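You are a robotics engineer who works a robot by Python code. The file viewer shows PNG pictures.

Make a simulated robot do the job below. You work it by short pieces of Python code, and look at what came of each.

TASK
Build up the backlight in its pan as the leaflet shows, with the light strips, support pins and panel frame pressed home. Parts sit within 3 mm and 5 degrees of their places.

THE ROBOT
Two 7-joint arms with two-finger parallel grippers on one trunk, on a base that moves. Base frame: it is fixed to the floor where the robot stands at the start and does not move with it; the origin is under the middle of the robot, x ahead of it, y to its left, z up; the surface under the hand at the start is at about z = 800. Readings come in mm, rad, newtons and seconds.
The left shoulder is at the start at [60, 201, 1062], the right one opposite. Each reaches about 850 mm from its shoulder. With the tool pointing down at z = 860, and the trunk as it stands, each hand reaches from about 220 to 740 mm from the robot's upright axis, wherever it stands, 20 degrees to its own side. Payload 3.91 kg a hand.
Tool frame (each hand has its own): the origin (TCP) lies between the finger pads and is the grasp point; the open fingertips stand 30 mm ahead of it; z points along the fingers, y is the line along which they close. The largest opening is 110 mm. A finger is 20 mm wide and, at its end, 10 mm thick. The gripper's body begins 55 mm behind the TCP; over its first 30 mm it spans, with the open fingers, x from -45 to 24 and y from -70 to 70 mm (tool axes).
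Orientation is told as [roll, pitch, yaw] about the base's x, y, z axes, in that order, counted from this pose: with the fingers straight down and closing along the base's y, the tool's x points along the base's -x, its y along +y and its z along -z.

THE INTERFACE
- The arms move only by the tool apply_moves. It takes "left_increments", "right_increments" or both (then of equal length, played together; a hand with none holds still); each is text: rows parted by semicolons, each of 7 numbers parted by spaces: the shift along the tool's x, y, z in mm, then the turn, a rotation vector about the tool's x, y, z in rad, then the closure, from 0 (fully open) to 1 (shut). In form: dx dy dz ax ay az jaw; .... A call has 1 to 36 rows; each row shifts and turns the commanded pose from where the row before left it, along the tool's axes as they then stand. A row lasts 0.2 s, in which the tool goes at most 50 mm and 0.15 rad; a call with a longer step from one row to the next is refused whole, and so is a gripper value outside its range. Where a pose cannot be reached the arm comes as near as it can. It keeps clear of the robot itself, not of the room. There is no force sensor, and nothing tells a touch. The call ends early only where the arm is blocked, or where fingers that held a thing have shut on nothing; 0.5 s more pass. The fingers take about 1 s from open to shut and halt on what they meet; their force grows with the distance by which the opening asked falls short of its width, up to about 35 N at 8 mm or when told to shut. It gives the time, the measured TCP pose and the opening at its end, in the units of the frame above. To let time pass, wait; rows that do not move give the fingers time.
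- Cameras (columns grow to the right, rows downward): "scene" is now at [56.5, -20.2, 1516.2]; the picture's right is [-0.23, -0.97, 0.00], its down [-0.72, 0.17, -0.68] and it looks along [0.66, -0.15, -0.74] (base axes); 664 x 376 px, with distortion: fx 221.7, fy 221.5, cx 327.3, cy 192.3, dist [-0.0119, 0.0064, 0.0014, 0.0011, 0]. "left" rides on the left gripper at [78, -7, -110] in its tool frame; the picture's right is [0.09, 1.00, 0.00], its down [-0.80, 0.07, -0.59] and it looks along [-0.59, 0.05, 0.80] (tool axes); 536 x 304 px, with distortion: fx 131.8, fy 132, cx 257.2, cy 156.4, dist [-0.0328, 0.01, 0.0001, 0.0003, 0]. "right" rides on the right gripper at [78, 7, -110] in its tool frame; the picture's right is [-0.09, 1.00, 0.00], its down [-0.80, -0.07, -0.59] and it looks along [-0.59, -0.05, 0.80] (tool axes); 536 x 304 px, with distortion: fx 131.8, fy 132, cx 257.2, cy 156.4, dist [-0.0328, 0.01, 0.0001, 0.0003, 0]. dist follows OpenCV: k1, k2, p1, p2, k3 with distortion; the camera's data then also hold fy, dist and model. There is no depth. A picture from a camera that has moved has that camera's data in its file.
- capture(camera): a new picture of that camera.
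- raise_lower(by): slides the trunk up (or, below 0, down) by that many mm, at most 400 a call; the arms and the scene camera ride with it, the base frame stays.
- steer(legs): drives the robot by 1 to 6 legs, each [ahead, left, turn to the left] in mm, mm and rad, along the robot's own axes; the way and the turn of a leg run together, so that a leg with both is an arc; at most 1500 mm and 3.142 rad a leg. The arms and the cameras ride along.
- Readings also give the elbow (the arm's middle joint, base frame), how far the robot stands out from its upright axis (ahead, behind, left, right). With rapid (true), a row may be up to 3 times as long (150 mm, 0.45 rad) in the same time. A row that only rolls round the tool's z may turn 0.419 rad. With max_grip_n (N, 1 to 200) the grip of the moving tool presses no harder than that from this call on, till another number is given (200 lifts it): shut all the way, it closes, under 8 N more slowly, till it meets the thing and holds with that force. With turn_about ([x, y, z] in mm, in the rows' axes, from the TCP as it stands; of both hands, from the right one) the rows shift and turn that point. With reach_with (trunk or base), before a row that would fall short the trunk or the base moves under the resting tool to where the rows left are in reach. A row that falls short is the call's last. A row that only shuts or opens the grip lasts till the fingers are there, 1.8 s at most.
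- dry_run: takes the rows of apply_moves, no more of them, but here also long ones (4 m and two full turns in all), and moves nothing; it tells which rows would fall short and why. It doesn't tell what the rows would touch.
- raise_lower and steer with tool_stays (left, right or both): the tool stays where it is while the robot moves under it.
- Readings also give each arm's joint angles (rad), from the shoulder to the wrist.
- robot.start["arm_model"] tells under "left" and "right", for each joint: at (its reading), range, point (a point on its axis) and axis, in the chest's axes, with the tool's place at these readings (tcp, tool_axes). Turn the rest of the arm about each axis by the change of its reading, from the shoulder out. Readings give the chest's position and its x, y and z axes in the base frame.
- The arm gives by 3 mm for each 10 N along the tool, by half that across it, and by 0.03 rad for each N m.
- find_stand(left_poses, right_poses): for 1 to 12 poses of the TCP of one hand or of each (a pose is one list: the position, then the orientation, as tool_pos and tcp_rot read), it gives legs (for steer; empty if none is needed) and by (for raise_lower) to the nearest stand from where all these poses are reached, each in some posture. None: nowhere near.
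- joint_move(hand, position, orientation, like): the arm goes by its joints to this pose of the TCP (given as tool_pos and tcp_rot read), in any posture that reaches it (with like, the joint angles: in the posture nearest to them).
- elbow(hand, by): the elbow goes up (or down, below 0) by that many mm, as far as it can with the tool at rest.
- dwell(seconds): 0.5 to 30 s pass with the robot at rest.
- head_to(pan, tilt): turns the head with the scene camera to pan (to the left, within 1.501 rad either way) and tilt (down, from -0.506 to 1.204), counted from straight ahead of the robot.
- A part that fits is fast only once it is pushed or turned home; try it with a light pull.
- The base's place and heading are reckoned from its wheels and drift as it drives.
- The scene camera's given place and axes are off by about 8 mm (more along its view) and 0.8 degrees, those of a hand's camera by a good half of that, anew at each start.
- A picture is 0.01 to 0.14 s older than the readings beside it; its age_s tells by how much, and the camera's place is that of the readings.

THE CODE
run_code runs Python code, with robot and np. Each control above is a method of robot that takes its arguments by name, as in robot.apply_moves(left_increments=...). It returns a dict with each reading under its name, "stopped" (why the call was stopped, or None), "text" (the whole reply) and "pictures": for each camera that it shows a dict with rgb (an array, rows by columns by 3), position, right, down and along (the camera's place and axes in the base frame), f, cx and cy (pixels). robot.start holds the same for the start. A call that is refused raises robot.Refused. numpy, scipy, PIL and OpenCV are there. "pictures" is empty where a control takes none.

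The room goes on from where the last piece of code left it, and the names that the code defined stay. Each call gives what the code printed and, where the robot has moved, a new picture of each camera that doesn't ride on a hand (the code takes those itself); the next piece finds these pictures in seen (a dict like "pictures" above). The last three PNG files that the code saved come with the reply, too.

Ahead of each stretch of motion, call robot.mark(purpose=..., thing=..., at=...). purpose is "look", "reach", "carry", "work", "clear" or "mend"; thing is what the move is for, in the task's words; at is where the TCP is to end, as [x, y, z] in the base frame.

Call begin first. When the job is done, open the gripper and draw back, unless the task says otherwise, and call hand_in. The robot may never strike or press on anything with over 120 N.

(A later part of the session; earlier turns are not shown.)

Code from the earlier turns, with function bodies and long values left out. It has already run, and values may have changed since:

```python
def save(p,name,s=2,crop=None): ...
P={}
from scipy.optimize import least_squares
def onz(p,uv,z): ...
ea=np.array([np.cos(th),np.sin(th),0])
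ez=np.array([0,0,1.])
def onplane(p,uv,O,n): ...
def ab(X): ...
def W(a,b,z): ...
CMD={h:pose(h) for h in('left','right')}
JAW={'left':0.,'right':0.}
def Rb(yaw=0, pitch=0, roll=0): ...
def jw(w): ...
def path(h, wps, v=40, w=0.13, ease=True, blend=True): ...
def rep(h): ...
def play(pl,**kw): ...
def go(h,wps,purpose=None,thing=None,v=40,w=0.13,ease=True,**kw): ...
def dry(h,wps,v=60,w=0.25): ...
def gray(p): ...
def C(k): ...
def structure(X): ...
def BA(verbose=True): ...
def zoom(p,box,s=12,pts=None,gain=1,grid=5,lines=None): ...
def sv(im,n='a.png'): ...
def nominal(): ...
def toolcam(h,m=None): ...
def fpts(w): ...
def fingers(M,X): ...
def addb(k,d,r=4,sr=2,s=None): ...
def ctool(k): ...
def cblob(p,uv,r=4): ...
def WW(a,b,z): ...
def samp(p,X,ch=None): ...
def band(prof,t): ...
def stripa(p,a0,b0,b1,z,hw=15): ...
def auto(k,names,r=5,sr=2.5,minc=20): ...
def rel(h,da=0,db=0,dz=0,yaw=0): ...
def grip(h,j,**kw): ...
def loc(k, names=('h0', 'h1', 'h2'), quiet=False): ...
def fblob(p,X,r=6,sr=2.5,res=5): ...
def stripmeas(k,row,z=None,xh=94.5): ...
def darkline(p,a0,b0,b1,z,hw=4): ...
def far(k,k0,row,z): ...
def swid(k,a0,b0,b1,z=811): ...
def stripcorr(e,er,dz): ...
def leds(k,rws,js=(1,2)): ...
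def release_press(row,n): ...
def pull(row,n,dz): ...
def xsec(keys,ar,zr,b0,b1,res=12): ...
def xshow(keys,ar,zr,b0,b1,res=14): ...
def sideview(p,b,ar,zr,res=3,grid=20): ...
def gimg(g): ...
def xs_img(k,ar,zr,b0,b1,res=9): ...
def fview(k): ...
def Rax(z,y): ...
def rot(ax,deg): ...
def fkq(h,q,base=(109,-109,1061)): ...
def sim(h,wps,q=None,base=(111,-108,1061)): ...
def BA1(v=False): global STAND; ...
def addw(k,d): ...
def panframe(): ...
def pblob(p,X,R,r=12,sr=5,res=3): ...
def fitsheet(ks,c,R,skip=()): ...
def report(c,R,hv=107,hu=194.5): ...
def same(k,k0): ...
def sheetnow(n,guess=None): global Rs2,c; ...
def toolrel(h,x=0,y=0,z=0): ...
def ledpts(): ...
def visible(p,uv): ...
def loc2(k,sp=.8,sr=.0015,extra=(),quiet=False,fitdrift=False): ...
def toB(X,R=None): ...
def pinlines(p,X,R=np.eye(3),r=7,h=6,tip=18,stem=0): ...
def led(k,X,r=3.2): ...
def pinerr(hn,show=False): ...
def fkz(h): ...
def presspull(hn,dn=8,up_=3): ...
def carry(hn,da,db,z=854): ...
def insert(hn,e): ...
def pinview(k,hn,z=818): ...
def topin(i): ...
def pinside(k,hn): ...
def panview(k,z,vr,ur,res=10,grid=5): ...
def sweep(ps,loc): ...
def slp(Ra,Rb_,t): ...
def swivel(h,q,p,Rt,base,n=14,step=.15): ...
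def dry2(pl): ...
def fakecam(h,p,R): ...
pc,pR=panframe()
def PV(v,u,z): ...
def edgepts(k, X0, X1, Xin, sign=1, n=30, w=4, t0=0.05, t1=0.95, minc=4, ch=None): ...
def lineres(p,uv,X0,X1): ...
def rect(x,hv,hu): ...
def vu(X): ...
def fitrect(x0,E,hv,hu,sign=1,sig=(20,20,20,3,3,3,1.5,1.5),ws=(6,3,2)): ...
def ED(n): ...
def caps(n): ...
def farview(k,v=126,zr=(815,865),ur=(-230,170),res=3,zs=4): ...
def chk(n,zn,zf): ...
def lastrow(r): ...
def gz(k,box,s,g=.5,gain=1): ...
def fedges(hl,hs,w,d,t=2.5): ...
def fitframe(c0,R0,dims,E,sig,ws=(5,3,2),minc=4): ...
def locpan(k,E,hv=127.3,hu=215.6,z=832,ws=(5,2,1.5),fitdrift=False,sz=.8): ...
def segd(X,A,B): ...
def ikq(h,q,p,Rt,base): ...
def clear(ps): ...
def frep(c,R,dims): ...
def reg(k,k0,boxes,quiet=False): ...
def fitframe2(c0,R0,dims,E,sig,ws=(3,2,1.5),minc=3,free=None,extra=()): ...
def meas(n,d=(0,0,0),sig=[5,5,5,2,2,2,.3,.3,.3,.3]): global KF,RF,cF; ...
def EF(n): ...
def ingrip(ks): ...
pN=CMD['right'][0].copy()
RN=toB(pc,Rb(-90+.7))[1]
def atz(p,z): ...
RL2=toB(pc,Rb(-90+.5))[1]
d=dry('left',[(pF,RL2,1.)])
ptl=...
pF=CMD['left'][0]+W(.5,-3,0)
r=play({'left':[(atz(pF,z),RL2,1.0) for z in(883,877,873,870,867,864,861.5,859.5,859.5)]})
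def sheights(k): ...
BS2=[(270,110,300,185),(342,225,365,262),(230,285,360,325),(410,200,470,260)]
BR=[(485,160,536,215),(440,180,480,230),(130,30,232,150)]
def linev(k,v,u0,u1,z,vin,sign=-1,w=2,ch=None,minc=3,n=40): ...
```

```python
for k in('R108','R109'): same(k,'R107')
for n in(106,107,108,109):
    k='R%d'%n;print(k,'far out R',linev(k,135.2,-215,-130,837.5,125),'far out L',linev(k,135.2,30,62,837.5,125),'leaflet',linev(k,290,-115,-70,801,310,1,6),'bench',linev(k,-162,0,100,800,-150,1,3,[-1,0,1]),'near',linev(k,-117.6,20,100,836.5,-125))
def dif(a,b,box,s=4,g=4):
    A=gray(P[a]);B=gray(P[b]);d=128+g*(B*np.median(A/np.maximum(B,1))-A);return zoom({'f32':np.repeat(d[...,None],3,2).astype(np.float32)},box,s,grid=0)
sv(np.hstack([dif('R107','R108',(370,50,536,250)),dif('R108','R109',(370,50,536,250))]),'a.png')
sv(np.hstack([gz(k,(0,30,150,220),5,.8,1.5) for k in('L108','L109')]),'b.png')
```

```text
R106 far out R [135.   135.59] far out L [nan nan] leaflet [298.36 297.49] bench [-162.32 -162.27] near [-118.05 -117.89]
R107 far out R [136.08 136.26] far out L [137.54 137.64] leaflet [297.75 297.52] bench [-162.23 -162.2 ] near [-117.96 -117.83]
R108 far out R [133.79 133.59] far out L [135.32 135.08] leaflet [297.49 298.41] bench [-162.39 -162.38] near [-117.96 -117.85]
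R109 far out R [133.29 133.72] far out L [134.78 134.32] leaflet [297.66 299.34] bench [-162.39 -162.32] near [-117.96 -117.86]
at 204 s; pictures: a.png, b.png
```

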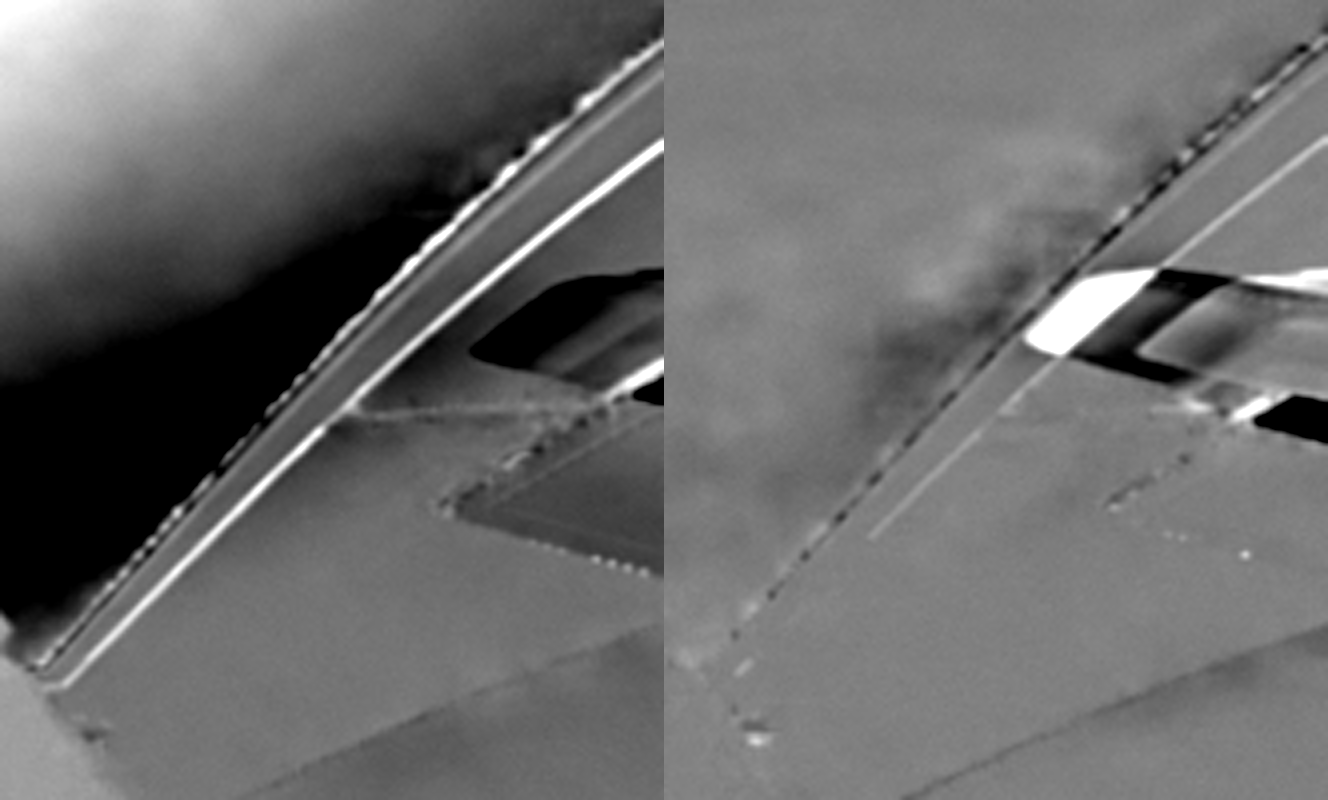

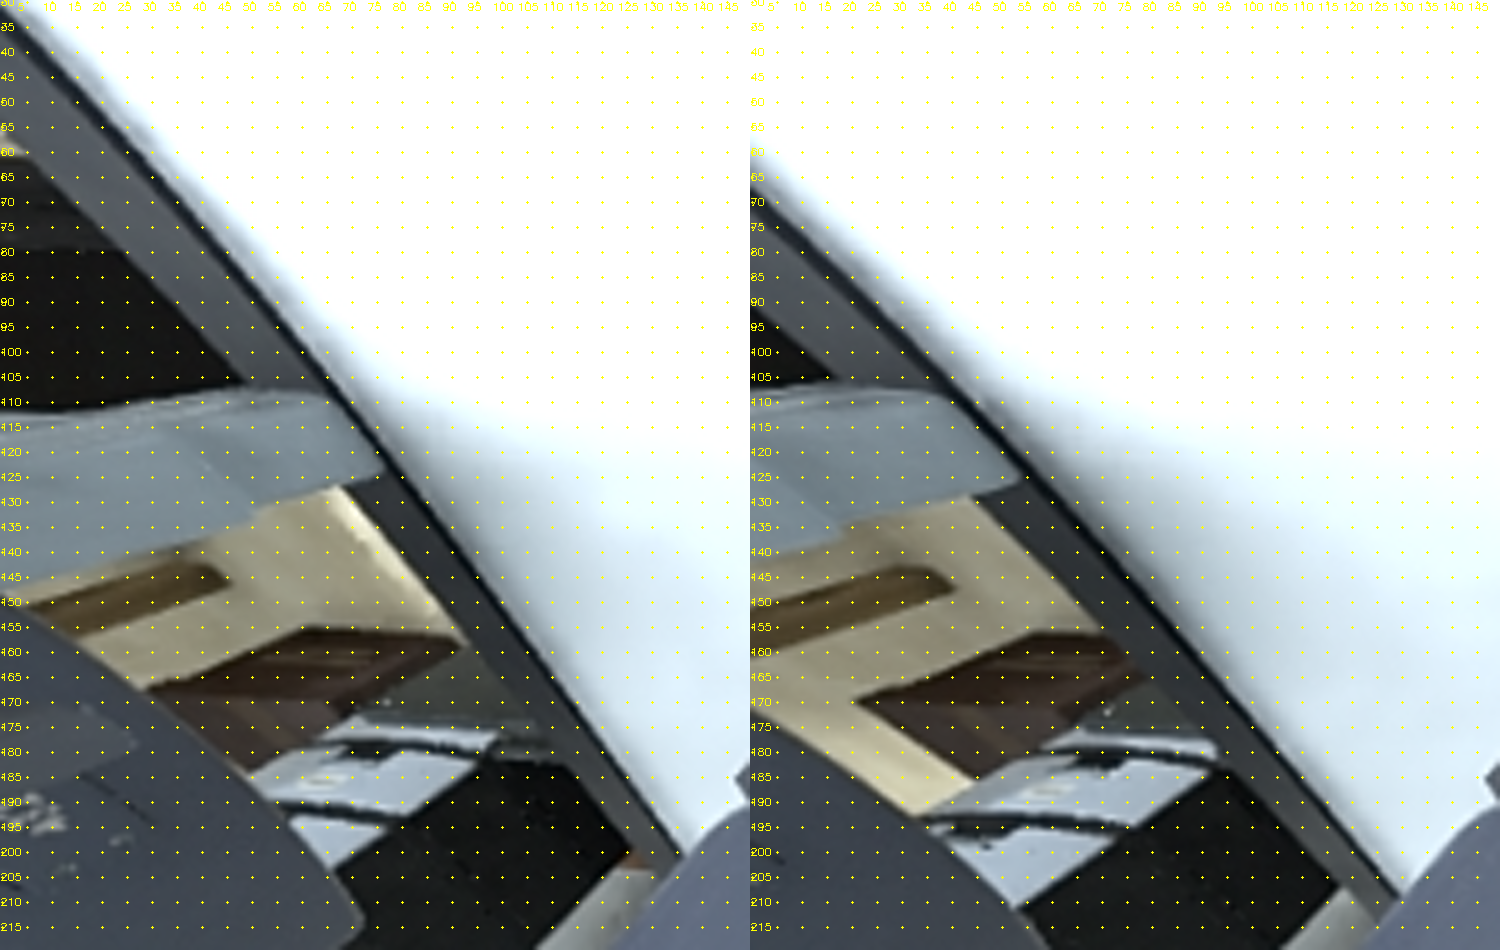

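```python
pl=path('left',[(atz(pF,900),RL2,1.,15),(W(580,60,965),None,.8),(W(490,250,985),rot(ea,-25)@RL2,.5)],40,.12)
pP=pN+W(1,0,0)
ps=[(atz(pP,z),RN,1.) for z in(858,864,870,875)]+[(atz(pP,876),RN,jw(27))]*(len(pl)-4)+[(atz(pP,z),RN,jw(27)) for z in(872,867,864,862.8)]
robot.mark(purpose='work',thing='panel frame',at=[float(x) for x in ps[-1][0]])
r=play({'right':ps,'left':pl});lastrow(r)
caps(110)
def rel_(n):
    k='S%d'%n;b=linev(k,-162,-220,-50,800,-150,1,3,[-1,0,1]);b2=linev(k,-162,60,200,800,-150,1,3,[-1,0,1])
    print(k,'right in',(linev(k,-117.6,-195,-50,837.5,-125)-b).mean().round(2),'out',(linev(k,-135.2,-210,-50,826.5,-125)-b).mean().round(2),'left in',(linev(k,-117.6,60,195,837.5,-125)-b2).mean().round(2))
    k='R%d'%n;print(k,'far out R',linev(k,135.2,-215,-130,837.5,125,w=3),'leaflet',linev(k,290,-115,-70,801,310,1,6),'bench',linev(k,-162,0,100,800,-150,1,3,[-1,0,1]),'near',linev(k,-117.6,20,100,836.5,-125),linev(k,-135.2,20,100,836.5,-125),'tool',vu(ctool(k)[0]))
rel_(106);rel_(110)
save(P['L110'],'l.png',2);save(P['R110'],'r.png',2)
```

```text
right abz [380.72 -42.69 863.  ] err [-1.74  1.51  0.2 ] rot err deg [-0.17 -0.34 -0.85] w 27.0 q [-0.585, 0.941, 0.192, 1.822, 2.485, -0.74, -0.283] chest [58.5, -101.2, 1059.7] t 207.8 stopped None
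left abz [492.33 245.54 981.2 ] err [ 2.33 -4.46 -3.8 ] rot err deg [ 0.25  0.14 -0.48] w 54.8 q [-0.021, 0.562, -0.705, 1.478, 0.435, 1.295, -2.321] chest [58.5, -101.2, 1059.7] t 207.8 stopped None
['left_elbow: [213.5, 241.5, 1329.2]', 'right_elbow: [367.0, -156.2, 1297.9]']
S106 right in 45.41 out 27.68 left in 45.36
R106 far out R [135.   135.59] leaflet [298.36 297.49] bench [-162.32 -162.27] near [-118.05 -117.89] [-135.49 -135.6 ] tool [-126.91    3.58  861.93]
S110 right in 45.1 out 27.42 left in 45.08
R110 far out R [134.26 134.74] leaflet [299.21 299.4 ] bench [-161.9 -161.9] near [-117.48 -117.36] [-134.8  -134.88] tool [-124.64    4.06  862.96]
at 208 s; pictures: scene, l.png, r.png
```

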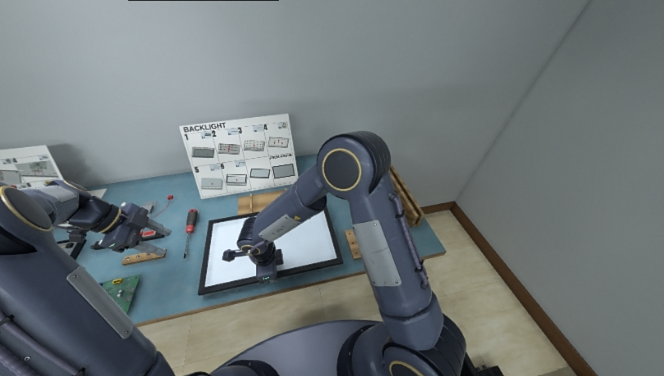

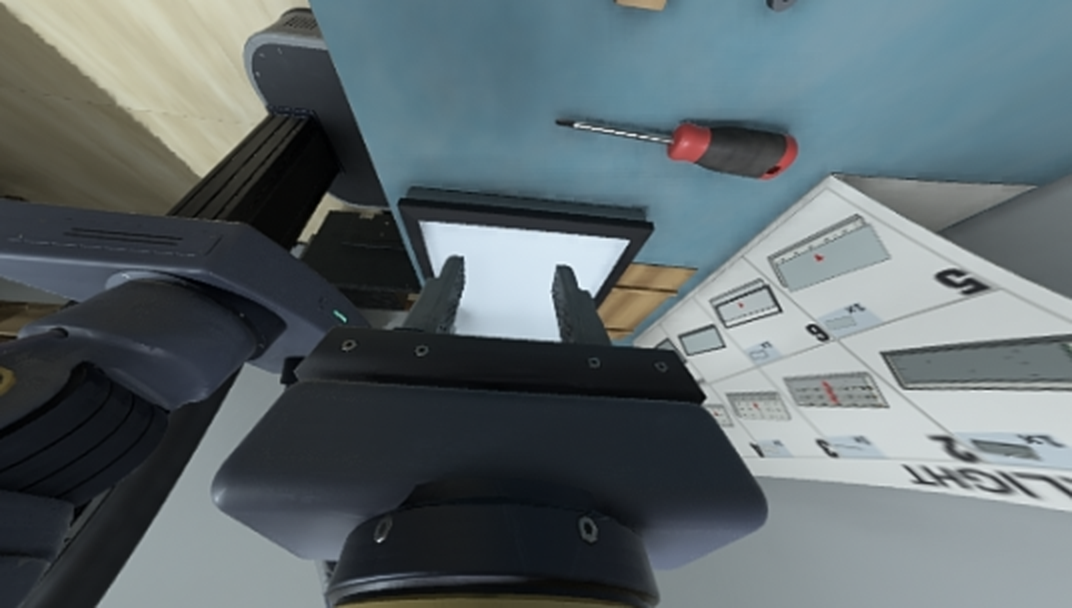

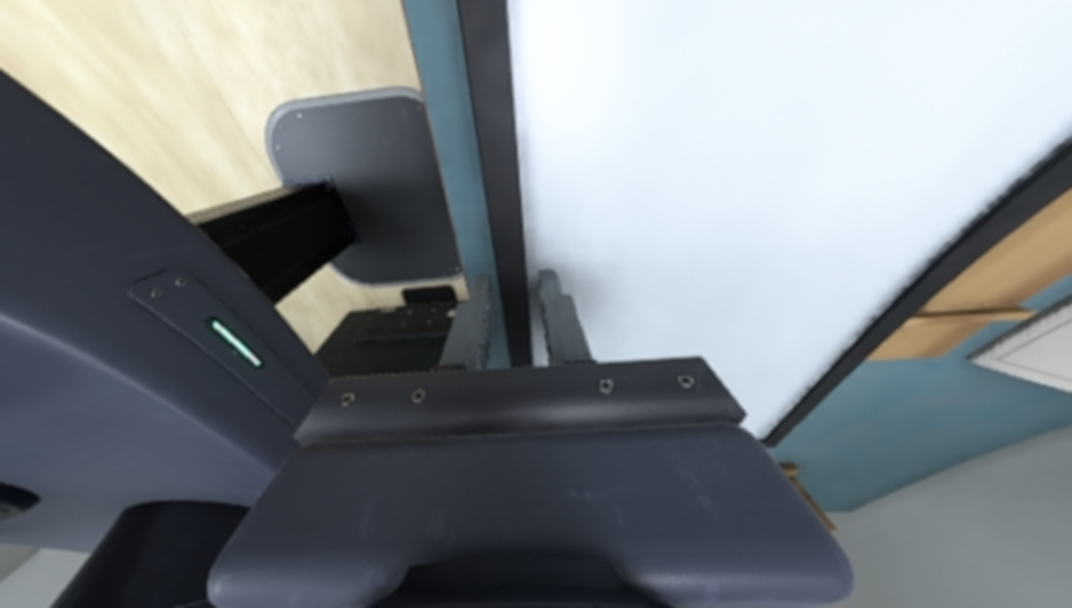

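```python
pP=pP+W(-1.9,0,0)
robot.mark(purpose='work',thing='panel frame',at=[float(x) for x in atz(pP,866)])
r=play({'right':[(atz(pP,862.2),RN,jw(27)),(atz(pP,862.2),RN,1.)]},max_grip_n=4);caps(111);rel_(111)
r=play({'right':[(atz(pP,z),RN,1.) for z in(863.5,865,866.2)]});lastrow(r);caps(112);rel_(112)
sv(np.hstack([gz(k,(220,100,300,190),8,.8,1.5) for k in('R111','R112')]),'a.png');sv(dif('L111','L112',(180,70,380,180),6),'b.png');sv(dif('S111','S112',(180,190,380,320),6),'c.png')
```

```text
right abz [379.39 -43.79 861.7 ] err [-1.17  0.42 -0.5 ] rot err deg [-0.12 -0.23 -0.74] w 17.4 q [-0.583, 0.941, 0.192, 1.827, 2.484, -0.737, -0.281] chest [58.5, -101.2, 1059.7] t 209.0 stopped None
S111 right in 45.09 out 27.4 left in 45.12
R111 far out R [133.71 134.09] leaflet [299.04 299.11] bench [-160.51 -160.7 ] near [-116.42 -116.46] [-133.64 -133.9 ] tool [-125.11    3.34  860.94]
right abz [379.1  -42.57 865.1 ] err [-1.47  1.64 -1.1 ] rot err deg [-0.12 -0.23 -0.62] w 17.5 q [-0.583, 0.935, 0.195, 1.829, 2.484, -0.74, -0.281] chest [58.8, -101.1, 1059.7] t 210.2 stopped None
['left_elbow: [213.2, 242.1, 1329.8]', 'right_elbow: [367.0, -153.6, 1301.8]']
S112 right in 45.15 out 27.46 left in 45.1
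R112 far out R [135.67 136.04] leaflet [301.19 301.16] bench [-161.35 -161.45] near [-116.84 -116.73] [-134.26 -134.38] tool [-125.56    1.57  864.86]
at 210 s; pictures: scene, a.png, b.png, c.png
```

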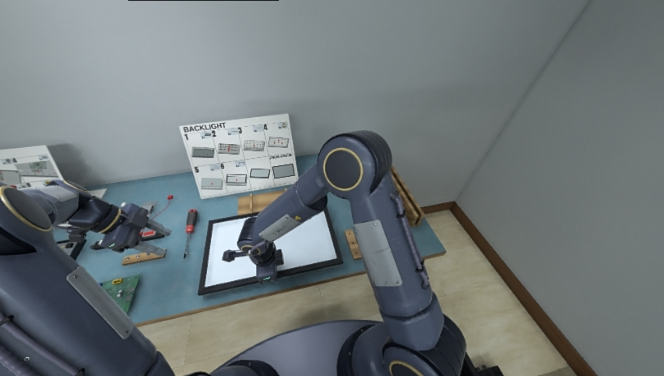

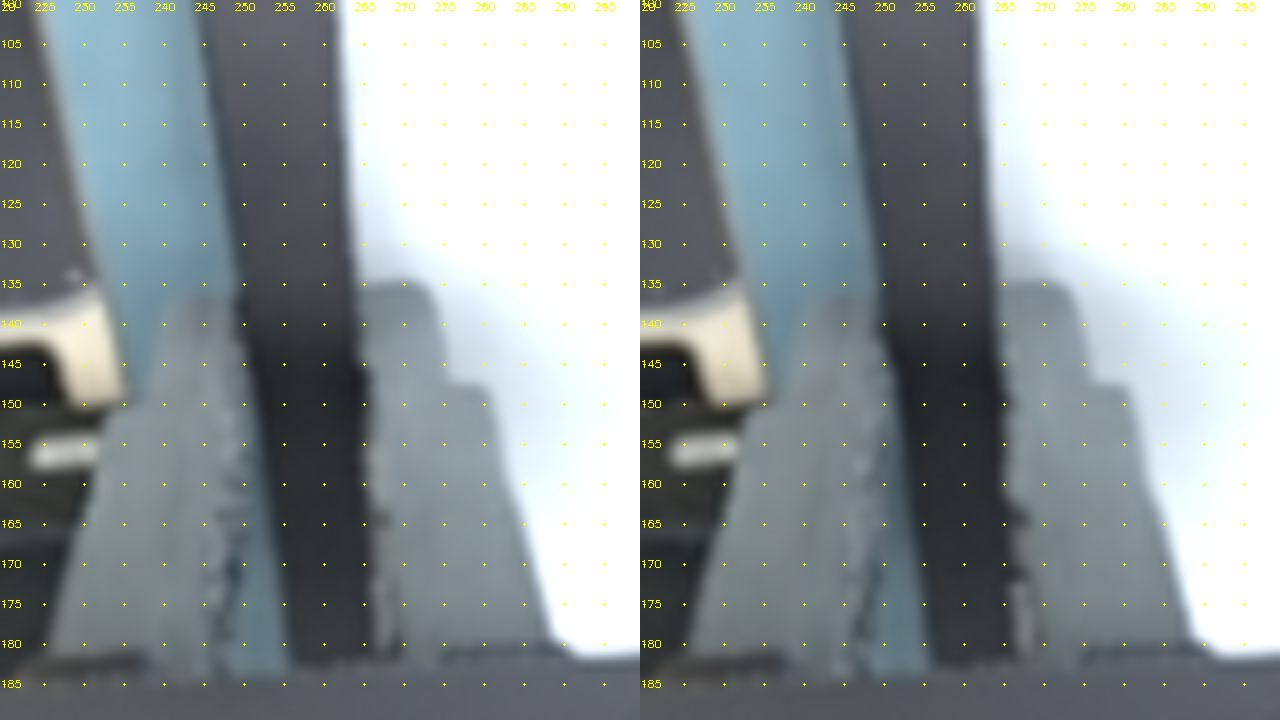

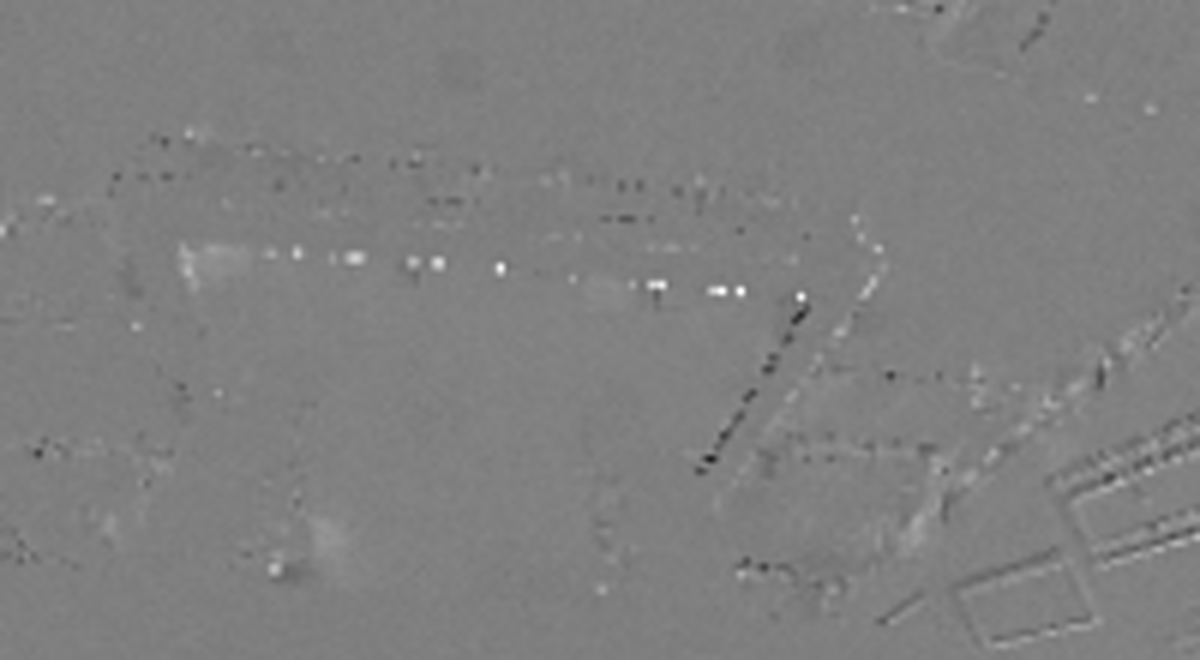

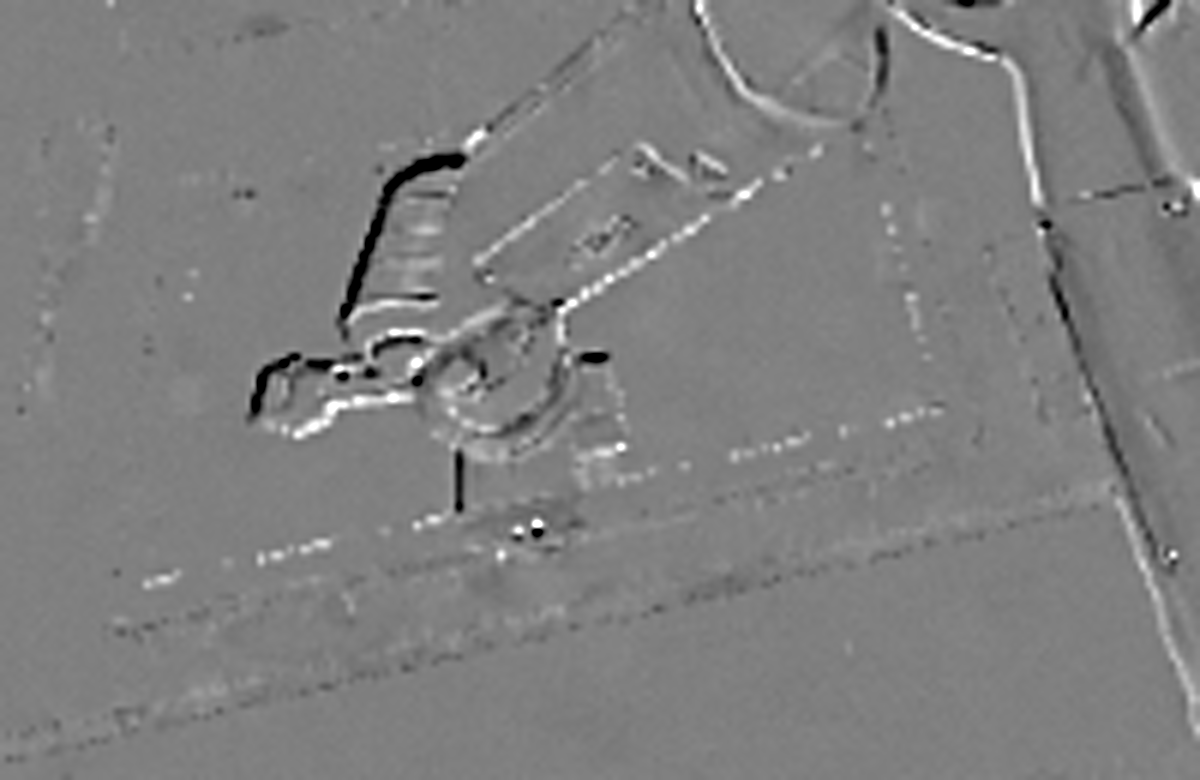

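```python
wps=[(atz(pP,866.5),RN,jw(30),1),(atz(pP,900),RN,jw(45),18),(W(400,-180,970),RN,jw(80)),(W(420,-330,1000),rot(ez,20)@RN,0.)]
d=dry('right',wps)
if 'every row' in d['text']:
    ps=[(CMD['right'][0],RN,jw(30))];JAW['right']=jw(30);ps+=path('right',wps[1:],40,.12)
    robot.mark(purpose='clear',thing='panel frame',at=[float(x) for x in ps[-1][0]])
    r=play({'right':ps},max_grip_n=200);lastrow(r)
caps(113)
save(P['S113'],'s.png',2);save(P['R113'],'r.png',2);sv(panview('S113',836.6,(-180,180),(-270,270),3,20),'a.png')
```

```text
8 every row is in reach
right abz [ 413.5  -329.55 1000.2 ] err [-6.5   0.45  0.2 ] rot err deg [-0.08 -0.45 -0.97] w 110.3 q [0.131, 0.239, 0.286, 1.988, 2.651, -1.028, -1.485] chest [57.9, -101.1, 1060.4] t 213.5 stopped None
['left_elbow: [215.2, 243.2, 1330.2]', 'right_elbow: [272.9, -382.3, 1368.9]']
at 214 s; pictures: scene, s.png, r.png, a.png
```

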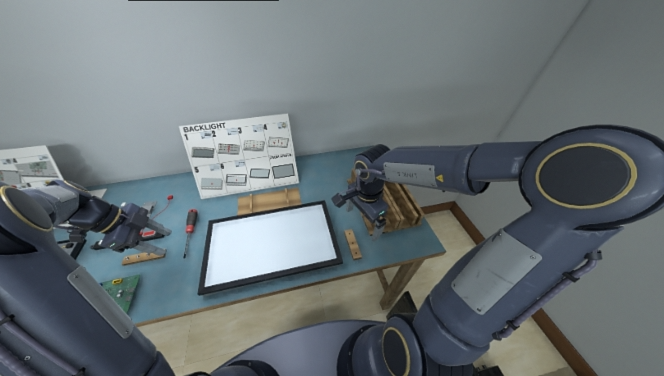

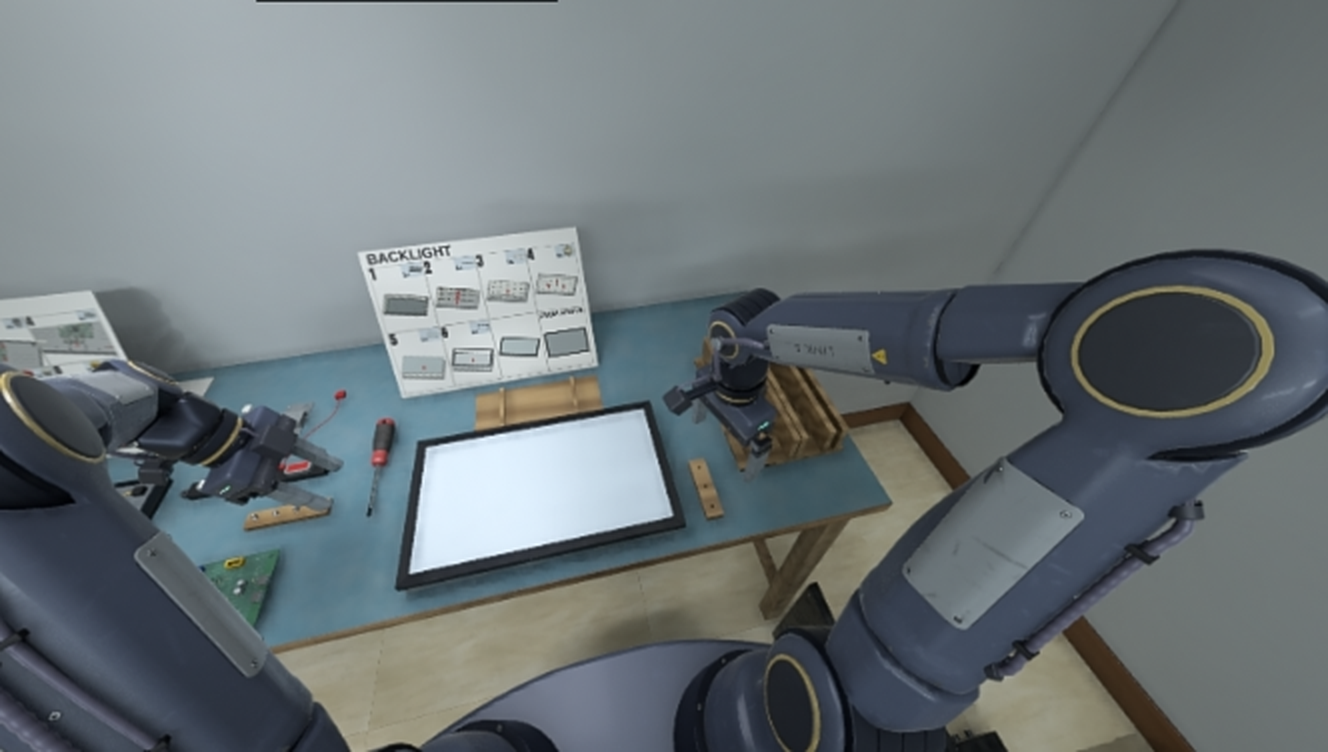

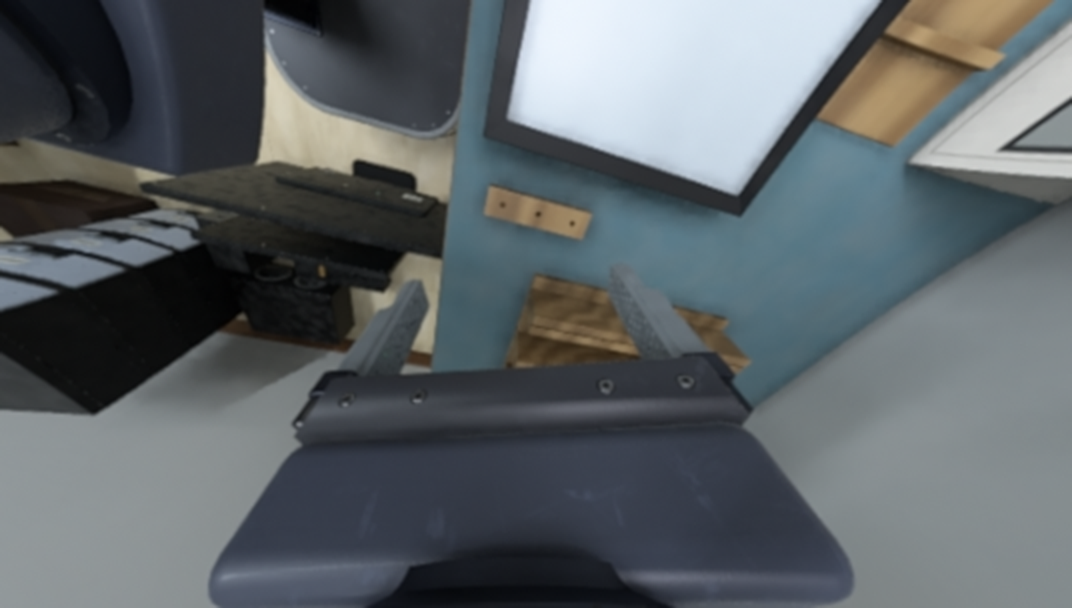

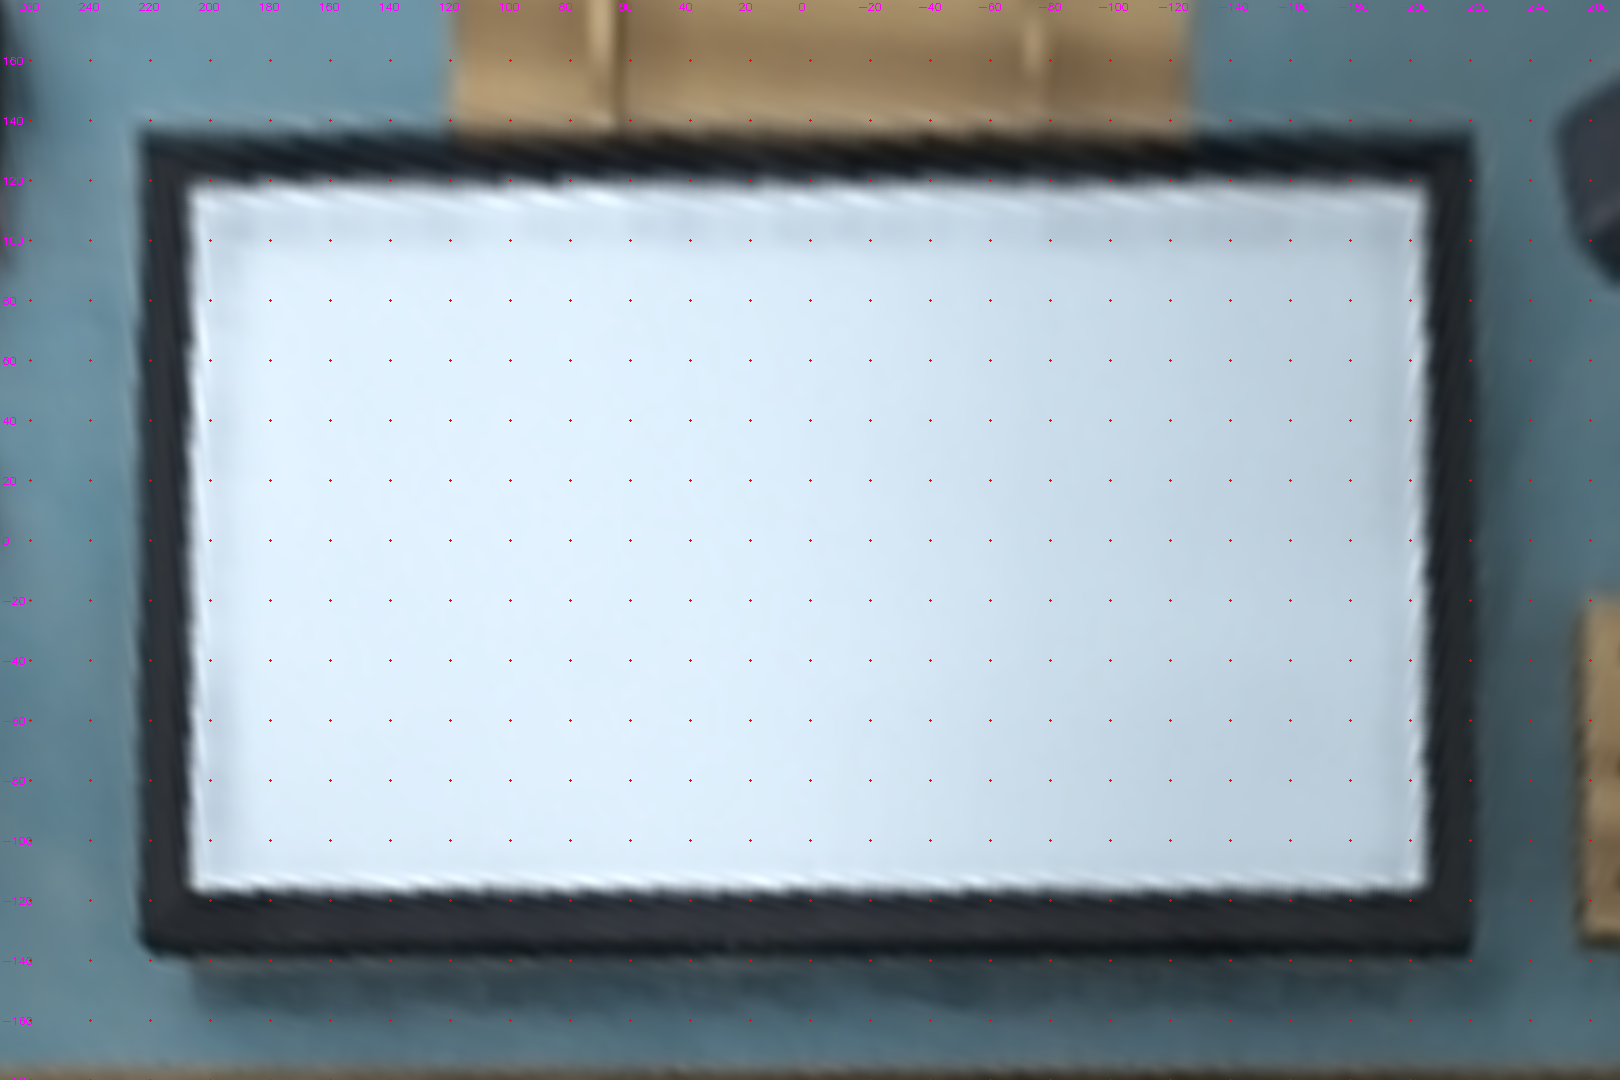

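Request:
hand_in()

```text
Handed in.
```

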